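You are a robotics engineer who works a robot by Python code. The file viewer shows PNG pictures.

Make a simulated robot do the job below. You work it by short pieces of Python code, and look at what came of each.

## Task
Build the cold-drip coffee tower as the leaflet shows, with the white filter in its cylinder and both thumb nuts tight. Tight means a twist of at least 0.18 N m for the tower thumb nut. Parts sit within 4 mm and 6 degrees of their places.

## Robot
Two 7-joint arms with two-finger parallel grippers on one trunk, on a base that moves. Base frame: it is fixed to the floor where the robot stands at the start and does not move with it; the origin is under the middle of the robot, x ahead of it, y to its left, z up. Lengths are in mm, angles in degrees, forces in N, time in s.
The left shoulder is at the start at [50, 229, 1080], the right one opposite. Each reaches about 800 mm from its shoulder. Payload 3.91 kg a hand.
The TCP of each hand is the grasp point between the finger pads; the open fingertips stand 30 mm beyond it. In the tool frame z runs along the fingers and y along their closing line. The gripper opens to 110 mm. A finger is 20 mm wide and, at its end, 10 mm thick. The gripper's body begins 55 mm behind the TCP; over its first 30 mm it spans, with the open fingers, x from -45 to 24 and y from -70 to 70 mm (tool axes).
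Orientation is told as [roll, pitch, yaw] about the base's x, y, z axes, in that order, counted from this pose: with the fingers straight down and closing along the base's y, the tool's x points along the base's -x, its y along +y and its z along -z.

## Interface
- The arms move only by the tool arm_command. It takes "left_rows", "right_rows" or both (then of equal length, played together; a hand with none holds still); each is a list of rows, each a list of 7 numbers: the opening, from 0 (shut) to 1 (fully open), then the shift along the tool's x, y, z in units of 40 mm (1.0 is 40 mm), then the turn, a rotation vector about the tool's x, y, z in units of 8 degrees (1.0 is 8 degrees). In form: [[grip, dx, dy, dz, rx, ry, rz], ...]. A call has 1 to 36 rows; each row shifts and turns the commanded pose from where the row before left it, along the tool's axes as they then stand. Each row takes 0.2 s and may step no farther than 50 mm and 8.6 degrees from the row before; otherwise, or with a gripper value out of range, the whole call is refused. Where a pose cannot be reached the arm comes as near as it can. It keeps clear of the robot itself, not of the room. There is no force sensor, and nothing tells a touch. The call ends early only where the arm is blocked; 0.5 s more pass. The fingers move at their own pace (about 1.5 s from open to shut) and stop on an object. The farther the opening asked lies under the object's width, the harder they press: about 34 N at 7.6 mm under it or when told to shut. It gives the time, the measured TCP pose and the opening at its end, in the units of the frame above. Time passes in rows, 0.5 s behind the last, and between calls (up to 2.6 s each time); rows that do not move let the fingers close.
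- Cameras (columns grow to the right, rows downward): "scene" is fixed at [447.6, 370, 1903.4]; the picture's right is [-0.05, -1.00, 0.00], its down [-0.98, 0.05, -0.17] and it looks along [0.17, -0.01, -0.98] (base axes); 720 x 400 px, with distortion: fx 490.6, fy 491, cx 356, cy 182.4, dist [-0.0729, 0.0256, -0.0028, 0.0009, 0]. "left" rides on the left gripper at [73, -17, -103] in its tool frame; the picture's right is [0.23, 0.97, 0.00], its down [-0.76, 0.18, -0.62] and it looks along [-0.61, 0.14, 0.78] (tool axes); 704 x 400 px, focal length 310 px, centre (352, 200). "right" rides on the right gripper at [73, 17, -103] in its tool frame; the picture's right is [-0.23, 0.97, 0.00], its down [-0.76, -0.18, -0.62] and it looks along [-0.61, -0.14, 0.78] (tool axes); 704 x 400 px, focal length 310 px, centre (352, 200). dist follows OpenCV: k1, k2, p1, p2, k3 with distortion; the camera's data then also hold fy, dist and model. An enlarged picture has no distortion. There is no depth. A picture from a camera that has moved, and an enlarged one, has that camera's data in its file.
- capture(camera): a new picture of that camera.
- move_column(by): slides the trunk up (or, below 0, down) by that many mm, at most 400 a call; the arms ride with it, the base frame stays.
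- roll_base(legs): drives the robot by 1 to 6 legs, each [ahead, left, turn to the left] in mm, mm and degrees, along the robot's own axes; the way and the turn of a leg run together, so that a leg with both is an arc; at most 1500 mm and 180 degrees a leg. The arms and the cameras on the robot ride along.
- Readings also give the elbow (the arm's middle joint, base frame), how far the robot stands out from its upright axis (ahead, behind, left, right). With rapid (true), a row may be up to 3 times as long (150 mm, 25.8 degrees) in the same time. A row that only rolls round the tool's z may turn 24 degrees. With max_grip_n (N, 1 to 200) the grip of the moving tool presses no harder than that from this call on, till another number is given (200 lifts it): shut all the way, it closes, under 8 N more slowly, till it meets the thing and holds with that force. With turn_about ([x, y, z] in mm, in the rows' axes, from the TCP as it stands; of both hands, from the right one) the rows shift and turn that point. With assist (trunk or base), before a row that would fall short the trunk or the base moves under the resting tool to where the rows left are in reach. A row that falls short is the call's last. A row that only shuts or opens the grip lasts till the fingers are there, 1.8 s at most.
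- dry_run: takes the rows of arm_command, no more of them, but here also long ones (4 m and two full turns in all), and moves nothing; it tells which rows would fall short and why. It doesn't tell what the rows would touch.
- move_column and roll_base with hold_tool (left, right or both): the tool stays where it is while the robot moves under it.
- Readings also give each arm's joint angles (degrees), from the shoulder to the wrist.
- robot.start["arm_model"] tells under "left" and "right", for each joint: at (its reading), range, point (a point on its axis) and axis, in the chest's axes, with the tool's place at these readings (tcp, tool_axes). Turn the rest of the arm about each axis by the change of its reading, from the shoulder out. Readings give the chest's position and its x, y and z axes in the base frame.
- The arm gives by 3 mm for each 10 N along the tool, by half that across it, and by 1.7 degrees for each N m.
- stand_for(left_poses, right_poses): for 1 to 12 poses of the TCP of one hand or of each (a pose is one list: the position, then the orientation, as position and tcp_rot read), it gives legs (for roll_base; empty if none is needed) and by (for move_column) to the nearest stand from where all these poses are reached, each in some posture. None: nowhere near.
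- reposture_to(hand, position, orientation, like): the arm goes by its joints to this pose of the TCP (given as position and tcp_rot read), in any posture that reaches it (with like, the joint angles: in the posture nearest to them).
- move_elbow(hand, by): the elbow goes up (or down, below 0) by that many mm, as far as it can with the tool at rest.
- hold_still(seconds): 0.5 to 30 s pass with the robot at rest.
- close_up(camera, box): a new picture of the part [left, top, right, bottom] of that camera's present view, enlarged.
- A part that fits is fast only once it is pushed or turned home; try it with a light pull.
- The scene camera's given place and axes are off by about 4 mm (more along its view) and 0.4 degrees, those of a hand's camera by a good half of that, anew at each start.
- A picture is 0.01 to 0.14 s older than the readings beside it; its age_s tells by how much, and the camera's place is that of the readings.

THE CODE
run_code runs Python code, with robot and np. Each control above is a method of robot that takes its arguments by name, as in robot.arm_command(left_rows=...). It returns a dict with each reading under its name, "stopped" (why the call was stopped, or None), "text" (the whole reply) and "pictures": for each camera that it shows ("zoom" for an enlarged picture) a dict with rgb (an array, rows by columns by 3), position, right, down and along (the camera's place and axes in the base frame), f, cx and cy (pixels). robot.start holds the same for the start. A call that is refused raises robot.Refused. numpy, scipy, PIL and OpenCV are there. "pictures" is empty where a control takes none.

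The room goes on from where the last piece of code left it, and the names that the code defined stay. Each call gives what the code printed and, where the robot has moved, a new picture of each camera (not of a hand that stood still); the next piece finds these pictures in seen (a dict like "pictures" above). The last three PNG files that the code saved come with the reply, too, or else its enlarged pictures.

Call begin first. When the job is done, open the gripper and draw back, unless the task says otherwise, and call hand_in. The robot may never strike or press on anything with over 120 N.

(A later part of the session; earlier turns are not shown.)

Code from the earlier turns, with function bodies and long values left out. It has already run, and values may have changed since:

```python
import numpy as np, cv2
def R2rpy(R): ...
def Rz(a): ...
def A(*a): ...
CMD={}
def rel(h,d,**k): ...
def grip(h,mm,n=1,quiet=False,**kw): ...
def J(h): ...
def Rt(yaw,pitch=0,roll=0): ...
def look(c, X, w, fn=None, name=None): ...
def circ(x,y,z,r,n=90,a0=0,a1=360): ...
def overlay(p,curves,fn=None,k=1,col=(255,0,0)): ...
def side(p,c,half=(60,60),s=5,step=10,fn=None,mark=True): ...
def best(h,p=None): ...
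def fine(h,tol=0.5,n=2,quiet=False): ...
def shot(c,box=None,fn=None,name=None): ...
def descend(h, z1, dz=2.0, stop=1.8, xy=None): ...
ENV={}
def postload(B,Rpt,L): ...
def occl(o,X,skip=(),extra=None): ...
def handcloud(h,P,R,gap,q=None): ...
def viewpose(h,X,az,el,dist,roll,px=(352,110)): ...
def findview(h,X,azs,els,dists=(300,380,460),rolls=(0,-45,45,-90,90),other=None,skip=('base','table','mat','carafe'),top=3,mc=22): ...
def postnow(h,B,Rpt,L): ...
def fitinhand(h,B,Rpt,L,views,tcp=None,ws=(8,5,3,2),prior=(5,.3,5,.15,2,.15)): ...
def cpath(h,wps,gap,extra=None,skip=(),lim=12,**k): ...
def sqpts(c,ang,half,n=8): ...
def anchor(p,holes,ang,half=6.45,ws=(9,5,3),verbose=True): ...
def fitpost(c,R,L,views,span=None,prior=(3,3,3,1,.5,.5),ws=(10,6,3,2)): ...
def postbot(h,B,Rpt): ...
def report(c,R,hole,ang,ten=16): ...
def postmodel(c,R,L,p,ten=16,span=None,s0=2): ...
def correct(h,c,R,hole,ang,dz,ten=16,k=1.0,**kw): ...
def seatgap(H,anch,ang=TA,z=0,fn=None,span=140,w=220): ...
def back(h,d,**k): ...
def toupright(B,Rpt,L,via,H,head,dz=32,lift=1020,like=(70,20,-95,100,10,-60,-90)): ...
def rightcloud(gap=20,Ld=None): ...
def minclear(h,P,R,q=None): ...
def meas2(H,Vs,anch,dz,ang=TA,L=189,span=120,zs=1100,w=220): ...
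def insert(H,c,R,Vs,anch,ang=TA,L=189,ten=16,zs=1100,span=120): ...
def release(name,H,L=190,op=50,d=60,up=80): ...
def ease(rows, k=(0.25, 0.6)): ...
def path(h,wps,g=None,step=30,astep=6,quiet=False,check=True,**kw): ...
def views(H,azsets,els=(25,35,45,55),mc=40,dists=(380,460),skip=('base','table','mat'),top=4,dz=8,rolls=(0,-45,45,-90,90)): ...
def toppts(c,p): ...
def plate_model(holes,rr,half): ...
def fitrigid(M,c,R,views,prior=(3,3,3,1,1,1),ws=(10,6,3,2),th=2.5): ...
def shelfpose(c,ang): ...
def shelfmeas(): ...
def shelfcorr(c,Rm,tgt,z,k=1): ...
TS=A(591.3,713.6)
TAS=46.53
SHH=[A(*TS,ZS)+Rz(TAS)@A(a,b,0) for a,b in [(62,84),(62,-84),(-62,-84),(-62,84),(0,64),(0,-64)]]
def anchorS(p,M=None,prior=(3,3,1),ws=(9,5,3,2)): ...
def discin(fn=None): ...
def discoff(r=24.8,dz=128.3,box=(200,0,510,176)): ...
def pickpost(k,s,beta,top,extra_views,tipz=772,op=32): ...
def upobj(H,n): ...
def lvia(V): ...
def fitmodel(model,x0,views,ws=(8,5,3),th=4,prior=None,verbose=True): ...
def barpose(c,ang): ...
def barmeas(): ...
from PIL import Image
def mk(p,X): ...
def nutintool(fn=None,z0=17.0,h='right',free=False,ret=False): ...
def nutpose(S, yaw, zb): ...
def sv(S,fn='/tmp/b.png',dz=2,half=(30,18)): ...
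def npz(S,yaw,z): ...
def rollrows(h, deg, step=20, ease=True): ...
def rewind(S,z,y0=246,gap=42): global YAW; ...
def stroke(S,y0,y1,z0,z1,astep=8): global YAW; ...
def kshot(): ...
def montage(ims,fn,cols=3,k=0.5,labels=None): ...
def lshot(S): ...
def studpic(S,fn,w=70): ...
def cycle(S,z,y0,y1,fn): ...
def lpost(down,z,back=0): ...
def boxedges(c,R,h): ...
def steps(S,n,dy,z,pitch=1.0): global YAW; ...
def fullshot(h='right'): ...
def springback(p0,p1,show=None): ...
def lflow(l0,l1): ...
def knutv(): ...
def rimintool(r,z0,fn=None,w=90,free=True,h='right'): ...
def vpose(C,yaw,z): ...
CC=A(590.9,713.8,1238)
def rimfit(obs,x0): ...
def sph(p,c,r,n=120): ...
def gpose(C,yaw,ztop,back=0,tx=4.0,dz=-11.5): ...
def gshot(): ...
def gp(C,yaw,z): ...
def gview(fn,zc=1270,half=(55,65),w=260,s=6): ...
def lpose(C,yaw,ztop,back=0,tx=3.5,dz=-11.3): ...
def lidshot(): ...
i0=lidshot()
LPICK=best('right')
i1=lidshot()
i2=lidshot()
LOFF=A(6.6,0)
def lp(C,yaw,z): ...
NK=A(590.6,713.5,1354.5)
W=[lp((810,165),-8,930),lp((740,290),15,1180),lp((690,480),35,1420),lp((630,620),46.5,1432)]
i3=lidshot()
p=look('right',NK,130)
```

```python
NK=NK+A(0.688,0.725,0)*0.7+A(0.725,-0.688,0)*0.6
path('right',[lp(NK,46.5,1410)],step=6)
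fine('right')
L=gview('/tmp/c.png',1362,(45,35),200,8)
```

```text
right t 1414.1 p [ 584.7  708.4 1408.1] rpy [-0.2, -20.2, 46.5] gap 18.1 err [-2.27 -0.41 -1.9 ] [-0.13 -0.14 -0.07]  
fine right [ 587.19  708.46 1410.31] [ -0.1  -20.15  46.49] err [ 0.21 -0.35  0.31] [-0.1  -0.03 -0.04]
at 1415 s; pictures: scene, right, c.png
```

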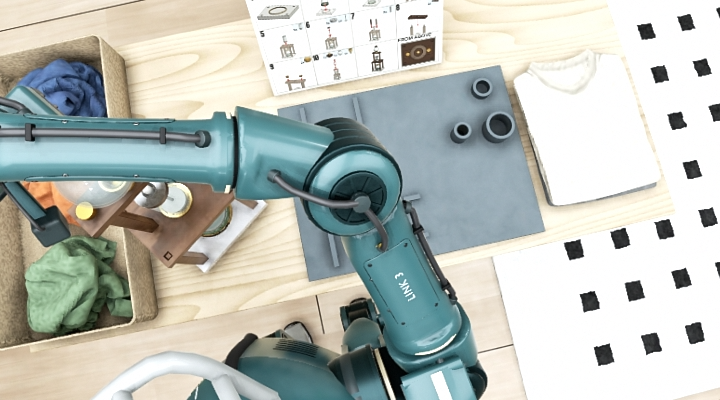

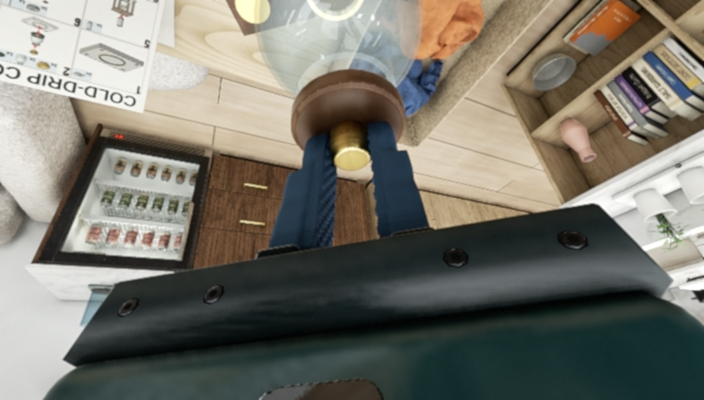

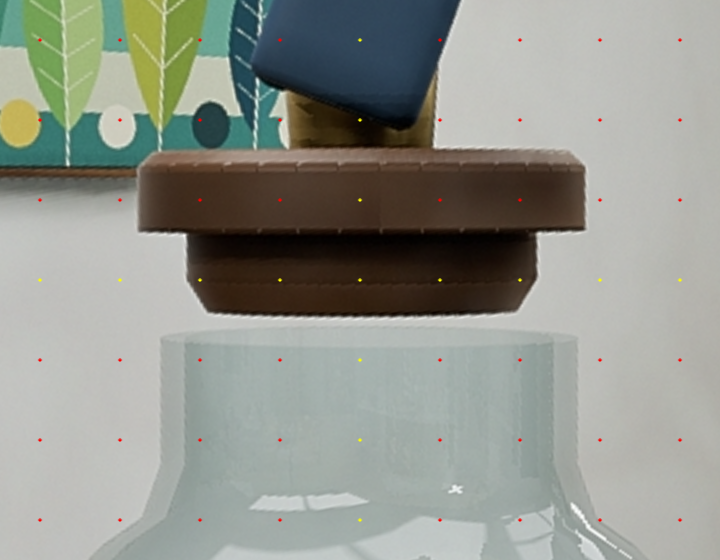

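```python
rel('right',(-0.45,-0.48,-1.5),quiet=True)
lag=descend('right',1402,dz=1.5,stop=2.0)
L=gview('/tmp/a.png',1362,(45,35),200,8)
if lag<2.0: lag=descend('right',1394,dz=1,stop=2.0)
print(lag,CMD['right'][0])
L=gview('/tmp/c.png',1362,(45,35),200,8)
```

```text
z 1407.0 err [-0.11  0.04  2.28] fk [-0.62 -0.85  2.19] [-0.1  -0.03 -0.01] 18.1 
2.283717629936291 [ 586.52  708.33 1407.  ]
at 1416 s; pictures: scene, a.png, c.png
```

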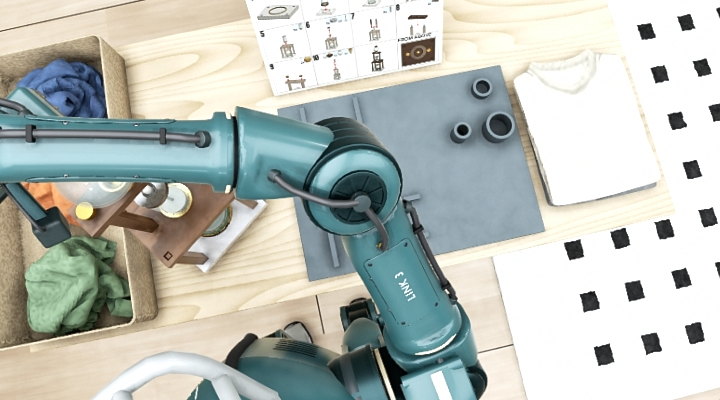

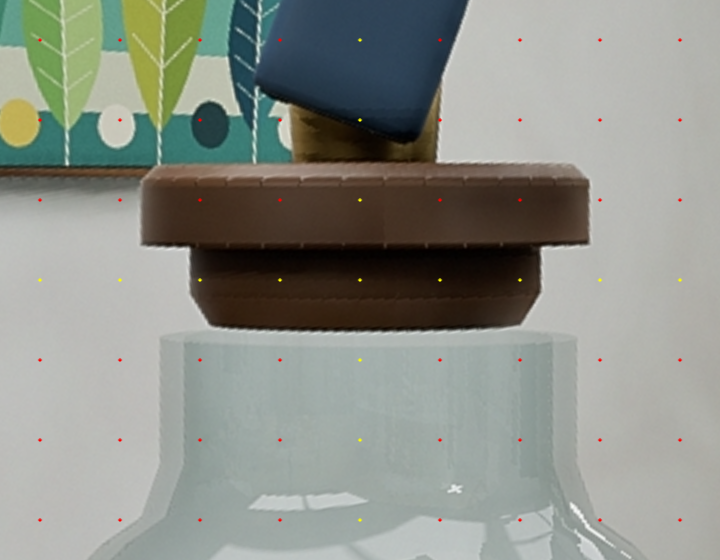

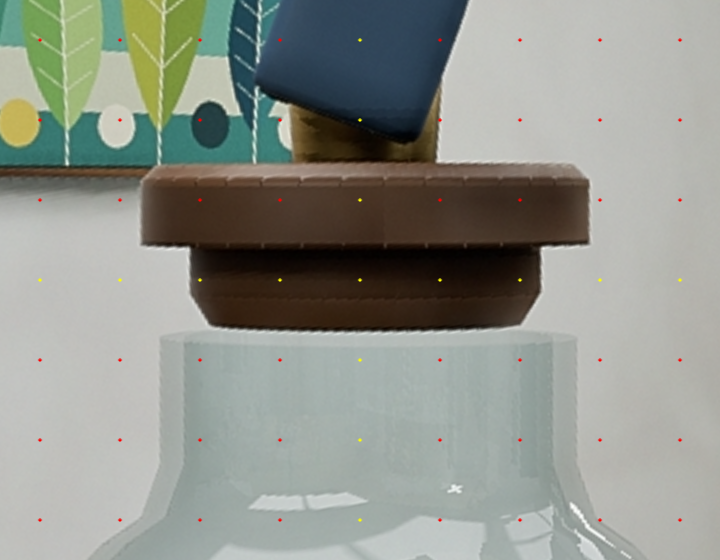

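```python
lag=descend('right',1400,dz=1.5,stop=3.8)
print(lag,CMD['right'][0])
L=gview('/tmp/a.png',1362,(45,35),200,8)
```

```text
z 1405.5 err [-0.15  0.94  1.61] fk [-0.59 -0.76  1.81] [-0.12  0.05 -0.03] 18.1 
z 1404.0 err [ 0.36 -0.13  1.51] fk [ 0.42 -0.96  1.48] [-0.08  0.03 -0.02] 18.1 
z 1402.5 err [-0.17  0.96  1.15] fk [ 0.38 -0.77  1.98] [-0.13 -0.03 -0.03] 18.1 
z 1401.0 err [0.94 0.54 0.86] fk [ 0.36 -0.73  1.76] [-0.08  0.   -0.09] 18.1 
z 1400.0 err [0.41 1.05 0.06] fk [ 0.5  -0.8   1.01] [-0.12 -0.02  0.03] 18.1 
0.058334095704140054 [ 586.52  708.33 1400.  ]
at 1419 s; pictures: scene, right, a.png
```

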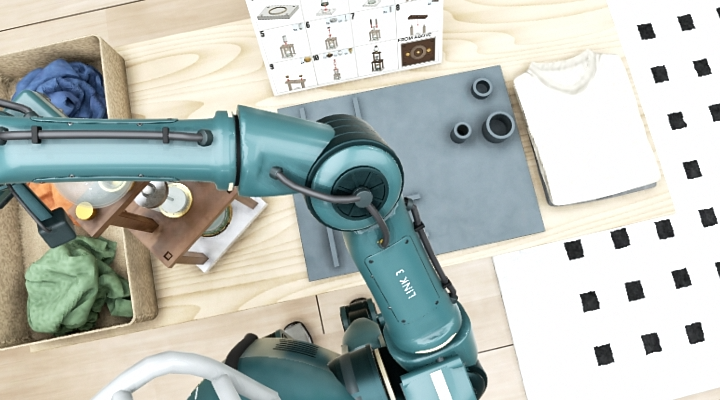

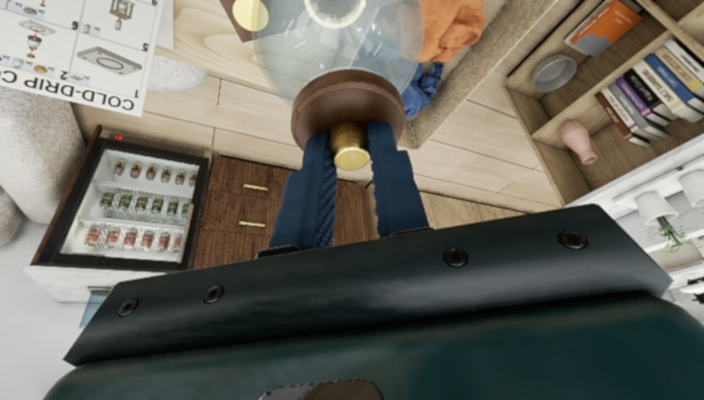

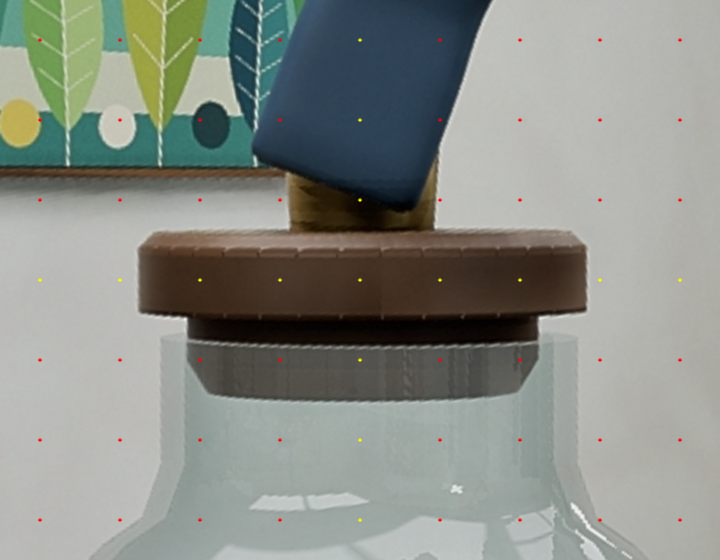

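```python
rel('right',(-0.35,-0.37,-1.0),quiet=True)
lag=descend('right',1394.5,dz=1.0,stop=2.8)
print(lag,CMD['right'][0])
L=gview('/tmp/a.png',1362,(45,35),200,8)
```

```text
z 1398.0 err [1.18 0.57 0.98] fk [ 0.38 -0.25  1.73] [-0.16 -0.11 -0.06] 18.1 
z 1397.0 err [1.28 0.5  1.97] fk [ 1.   -0.74  3.06] [-0.16 -0.1  -0.07] 18.1 
z 1396.0 err [0.53 0.37 2.16] fk [ 0.01 -0.38  2.52] [-0.13 -0.   -0.12] 18.1 
z 1395.0 err [ 1.39 -0.45  2.24] fk [ 1.15 -1.78  3.28] [ 0.06 -0.07 -0.03] 18.1 
z 1394.5 err [ 1.   -0.06  2.67] fk [-0.27 -0.8   3.59] [-0.03 -0.17 -0.03] 18.1 
2.6673179318008806 [ 586.17  707.96 1394.5 ]
at 1422 s; pictures: scene, right, a.png
```

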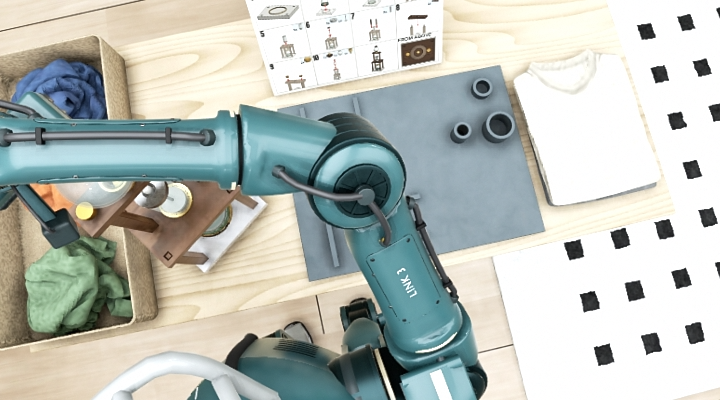

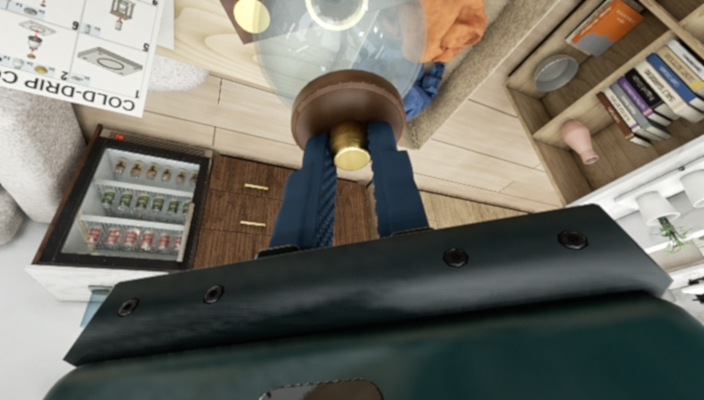

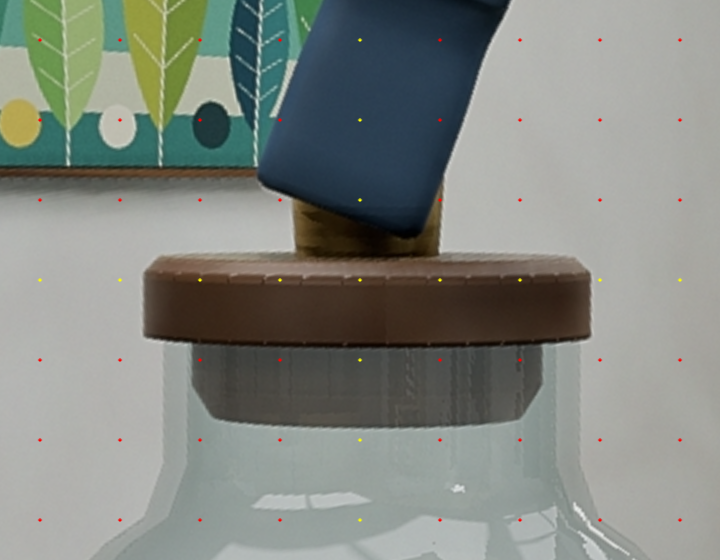

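```python
rel('right',(0,0,1.8),quiet=True)
grip('right',28); grip('right',56)
P,R=CMD['right'][:2]
path('right',[(P-R[:,2]*40,R)],step=8)
ENV['lidT']=('cyl',CC[0],CC[1],1354,1383,28)
L=gview('/tmp/a.png',1362,(45,35),200,8)
cpath('right',[(A(560,600,1430),Rt(50,-35,0)),(A(560,480,1330),Rt(70,-45,0))],56)
grip('right',110)
```

```text
right t 1423.1 p [ 587.5  706.8 1398.7] rpy [0.3, -20.5, 46.4] gap 28.1 err [ 1.33 -1.16  2.4 ] [ 0.41 -0.    0.  ]  
right t 1423.9 p [ 587.5  706.8 1398.7] rpy [0.3, -20.5, 46.4] gap 56.1 err [ 1.33 -1.16  2.4 ] [ 0.41 -0.    0.  ]  
right t 1425.3 p [ 576.1  697.6 1434.4] rpy [0.2, -20.4, 46.4] gap 56.1 err [-0.57 -0.34  0.56] [ 0.27 -0.   -0.03]  
clear [(23.0, 'lidT', 'finger')]
right t 1428.3 p [ 559.5  479.8 1332.6] rpy [-0.3, -45.2, 70.4] gap 56.1 err [-0.5 -0.2  2.6] [ 0.12 -0.27  0.19]  
right t 1429.3 p [ 559.6  479.8 1332.5] rpy [-0.2, -45.2, 70.4] gap 109.5 err [-0.4 -0.2  2.5] [ 0.14 -0.2   0.26]
at 1429 s; pictures: scene, right, a.png
```

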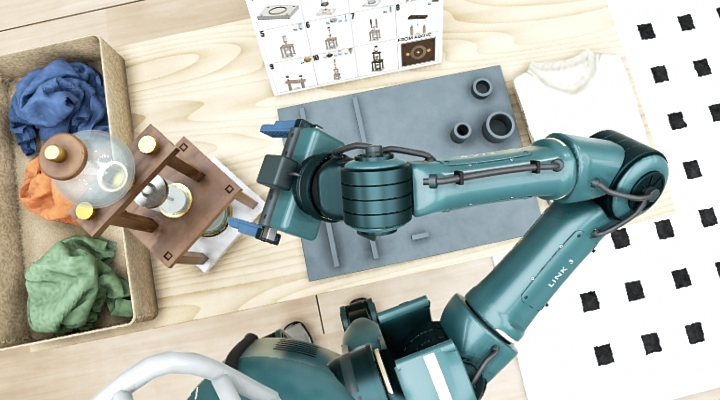

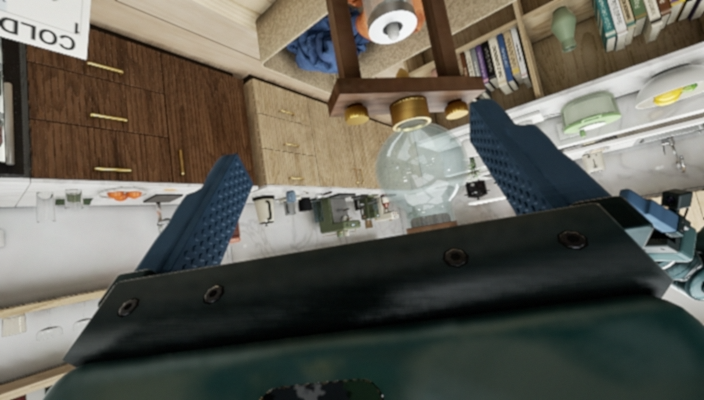

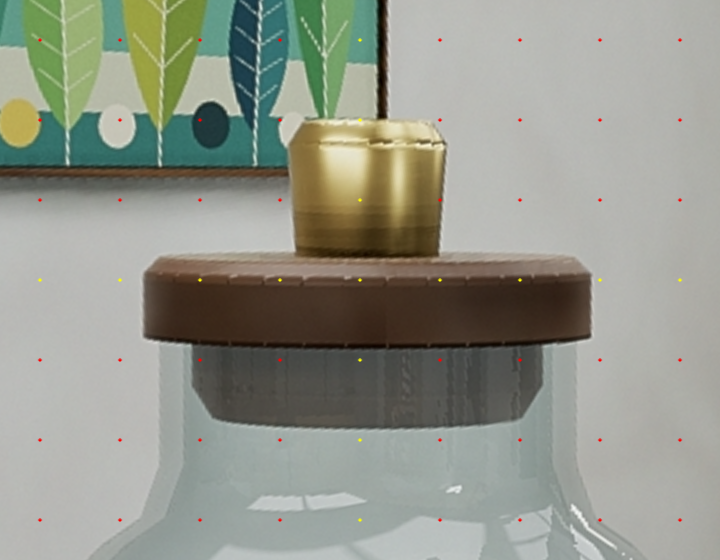

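```python
cpath('right',[(A(600,380,1200),Rt(92,-58,0))],110)
F1=look('right',A(*TS,1270),520)
side(F1,A(*TS,1255),half=(120,140),s=3.2,step=20,fn='/tmp/a.png')
cpath('right',[(A(620,390,1060),Rt(95,-50,0))],110)
F2=look('right',A(*TS,1060),520); F2f=shot('right')
side(F2,A(*TS,1080),half=(130,120),s=3.2,step=20,fn='/tmp/b.png')
cpath('right',[(A(630,400,930),Rt(97,-46,0))],110)
F3=look('right',A(*TS,880),520)
side(F3,A(*TS,880),half=(140,130),s=3.2,step=20,fn='/tmp/c.png')
```

```text
clear []
right t 1431.4 p [ 601.9  381.4 1201.9] rpy [0.2, -58.3, 92.4] gap 109.5 err [1.9 1.4 1.9] [0.3  0.12 0.57]  
clear []
right t 1433.2 p [ 624.7  390.2 1059.7] rpy [0.1, -50.0, 95.2] gap 109.5 err [ 4.7  0.2 -0.3] [-0.01  0.06  0.28]  
clear []
right t 1435.1 p [634.6 399.3 930.3] rpy [-0.4, -46.1, 97.5] gap 109.5 err [ 4.6 -0.7  0.3] [ 0.13 -0.26  0.21]
at 1435 s; pictures: scene, right, a.png, b.png, c.png
```

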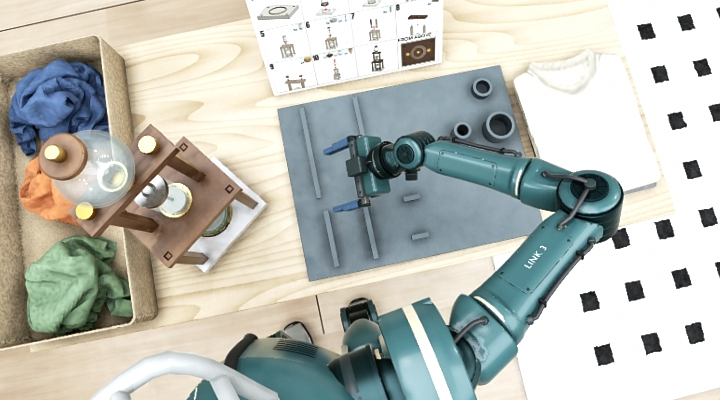

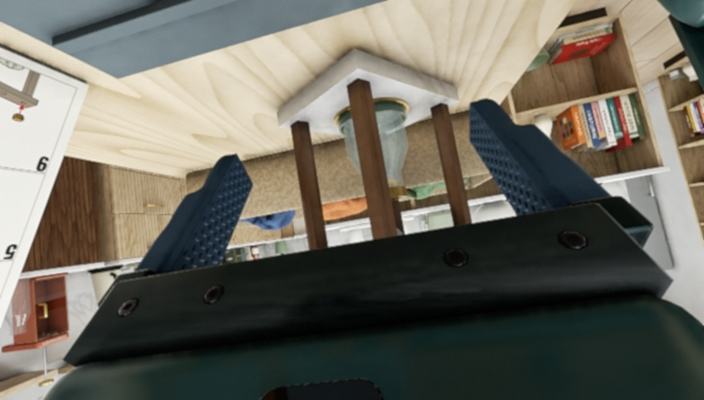

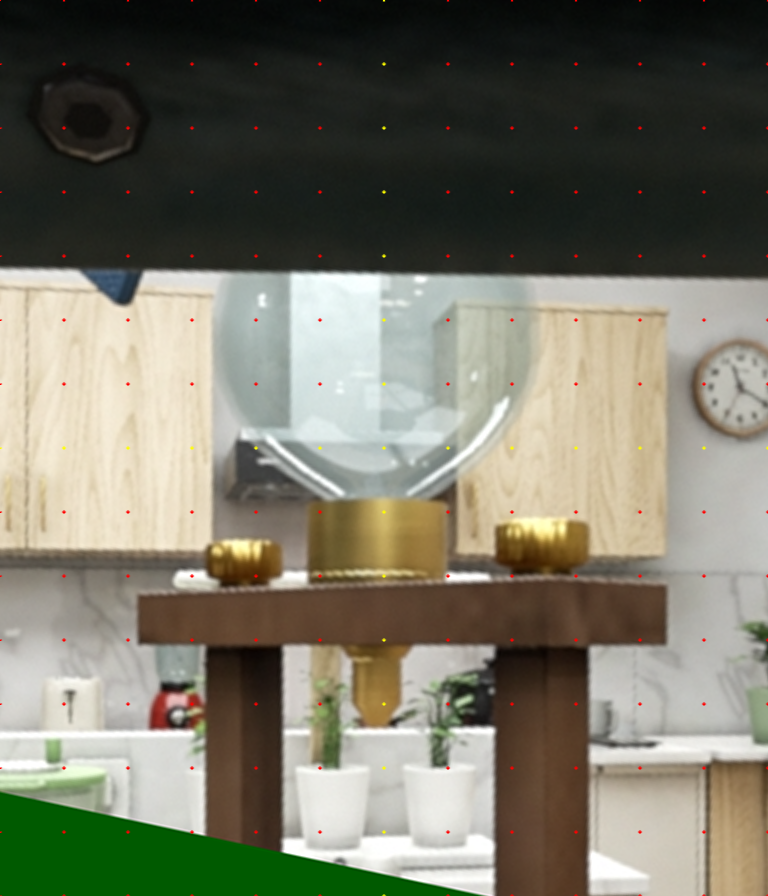

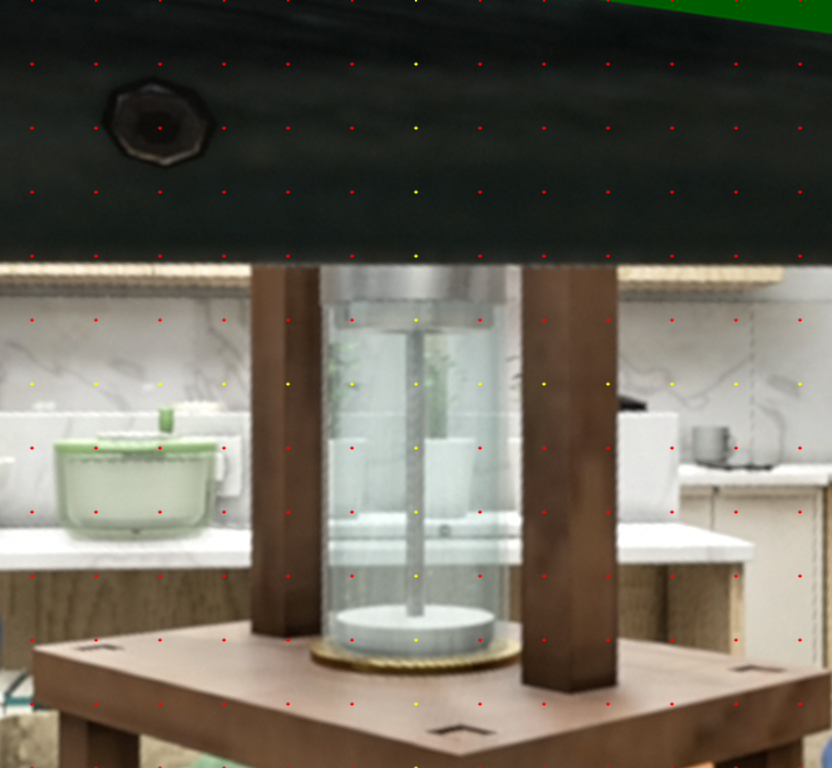

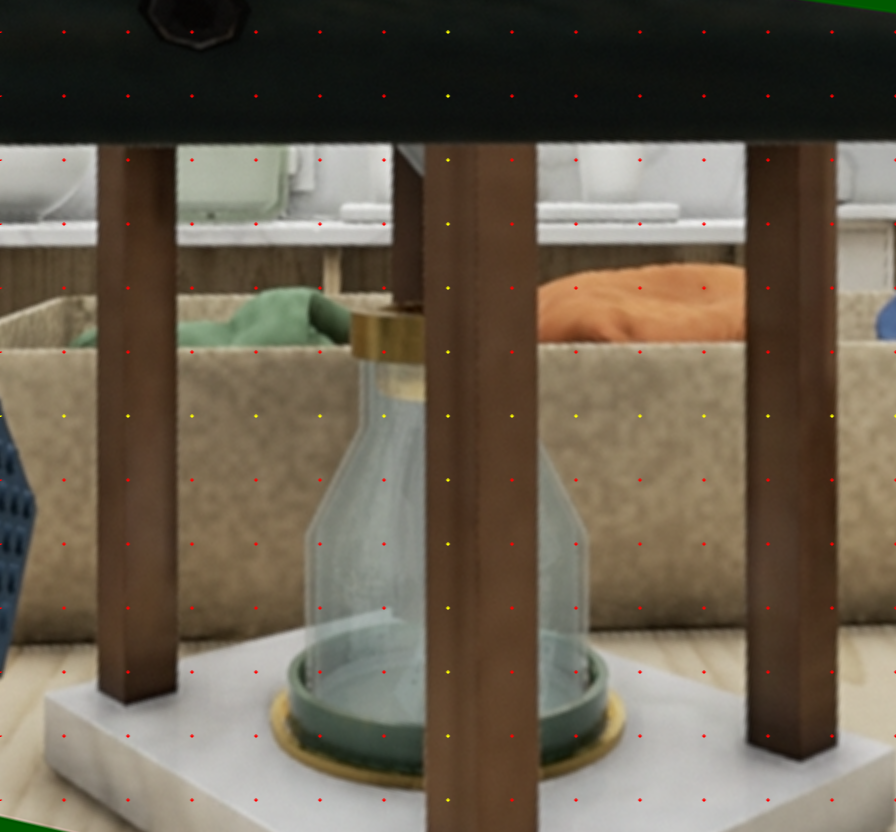

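```python
cpath('right',[(A(640,300,1020),Rt(60,-35,0)),(A(640,200,1080),Rt(20,-20,0))],110)
cpath('left',[(A(385,935,1330),Rt(-43.47,-50,0))],110)
robot.hold_still(seconds=3)
p=shot('scene',box=[20,100,290,290])
def rect(c,ang,hx,hy,z):
    R=Rz(ang); t=np.linspace(-1,1,30); o=np.ones(30)
    L=np.vstack([np.c_[t*hx,o*hy],np.c_[t*hx,-o*hy],np.c_[o*hx,t*hy],np.c_[-o*hx,t*hy]])
    return A(c[0],c[1],z)+np.c_[L,np.zeros(len(L))]@R.T
print(ENV['base'],ENV['shelfT'])
b=ENV['base']; s=ENV['shelfT']
cur=[circ(TS[0],TS[1],1382.5,7.8,n=24),circ(TS[0],TS[1],1365.5,26,n=48),circ(TS[0],TS[1],1238,22,n=40),circ(*SHH[4][:2],1230,12.5,n=24),circ(*SHH[5][:2],1230,12.5,n=24),rect(TS,TAS+90,89,28,1212)]
cur+=[e for e in boxedges(b[1],b[2],b[3])]+[e for e in boxedges(s[1],s[2],s[3])]
im=overlay(p,cur); Image.fromarray(im).resize((im.shape[1]*3//2,im.shape[0]*3//2),Image.LANCZOS).save('/tmp/a.png')
L=look('left',A(*TS,1240),620); side(L,A(*TS,1260),half=(110,150),s=2.6,step=20,fn='/tmp/b.png')
```

```text
clear []
right t 1438.8 p [ 644.   201.1 1080.2] rpy [-0.1, -19.9, 20.2] gap 109.5 err [4.  1.1 0.2] [-0.12  0.06  0.17]  
clear []
left t 1440.3 p [ 384.4  933.2 1330.5] rpy [0.3, -50.1, -43.5] gap 109.9 err [-0.6 -1.8  0.5] [ 0.07 -0.21  0.2 ]  
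('box', array([591.1, 714. , 775. ]), array([[ 0.69, -0.73,  0.  ],
       [ 0.73,  0.69,  0.  ],
       [ 0.  ,  0.  ,  1.  ]]), array([ 85., 105.,  11.])) ('box', array([591.1, 714. , 985.5]), array([[ 0.69, -0.73,  0.  ],
       [ 0.73,  0.69,  0.  ],
       [ 0.  ,  0.  ,  1.  ]]), array([76., 99.,  9.]))
at 1443 s; pictures: scene, right, left, a.png, b.png
```

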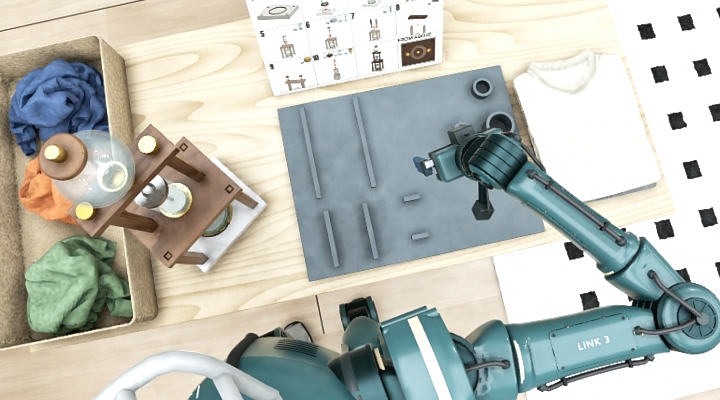

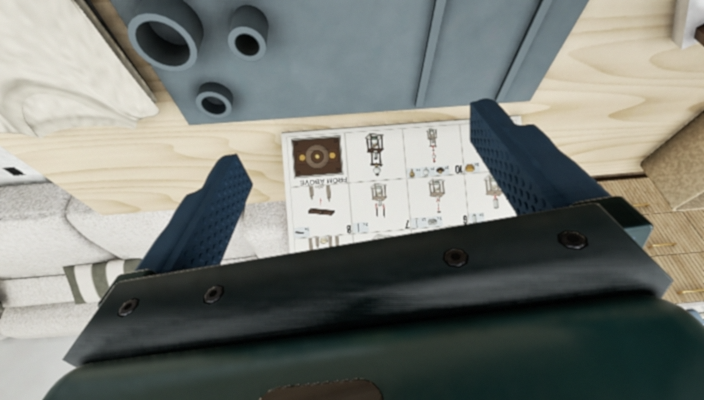

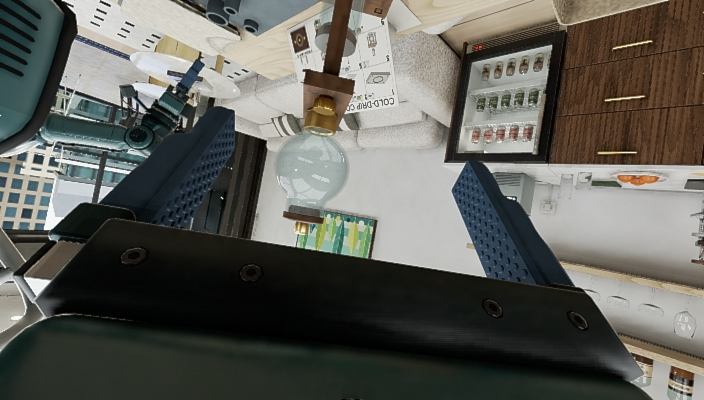

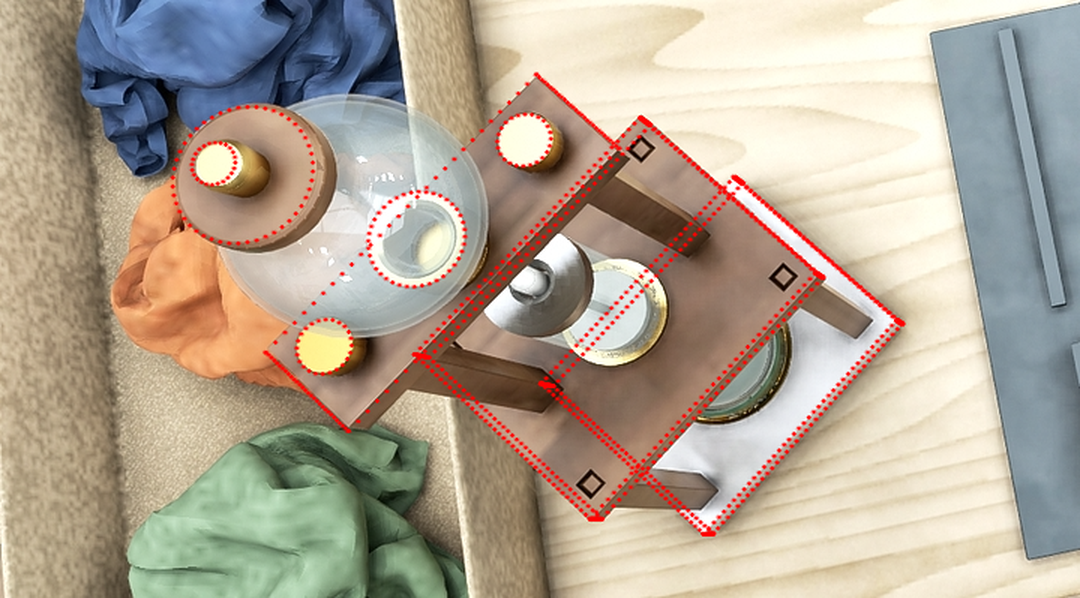

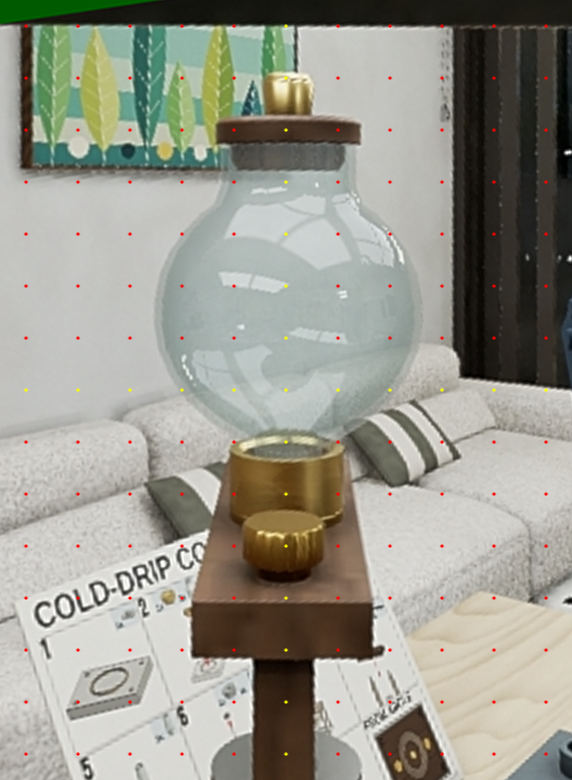

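Request:
hand_in()

```text
Handed in.
```

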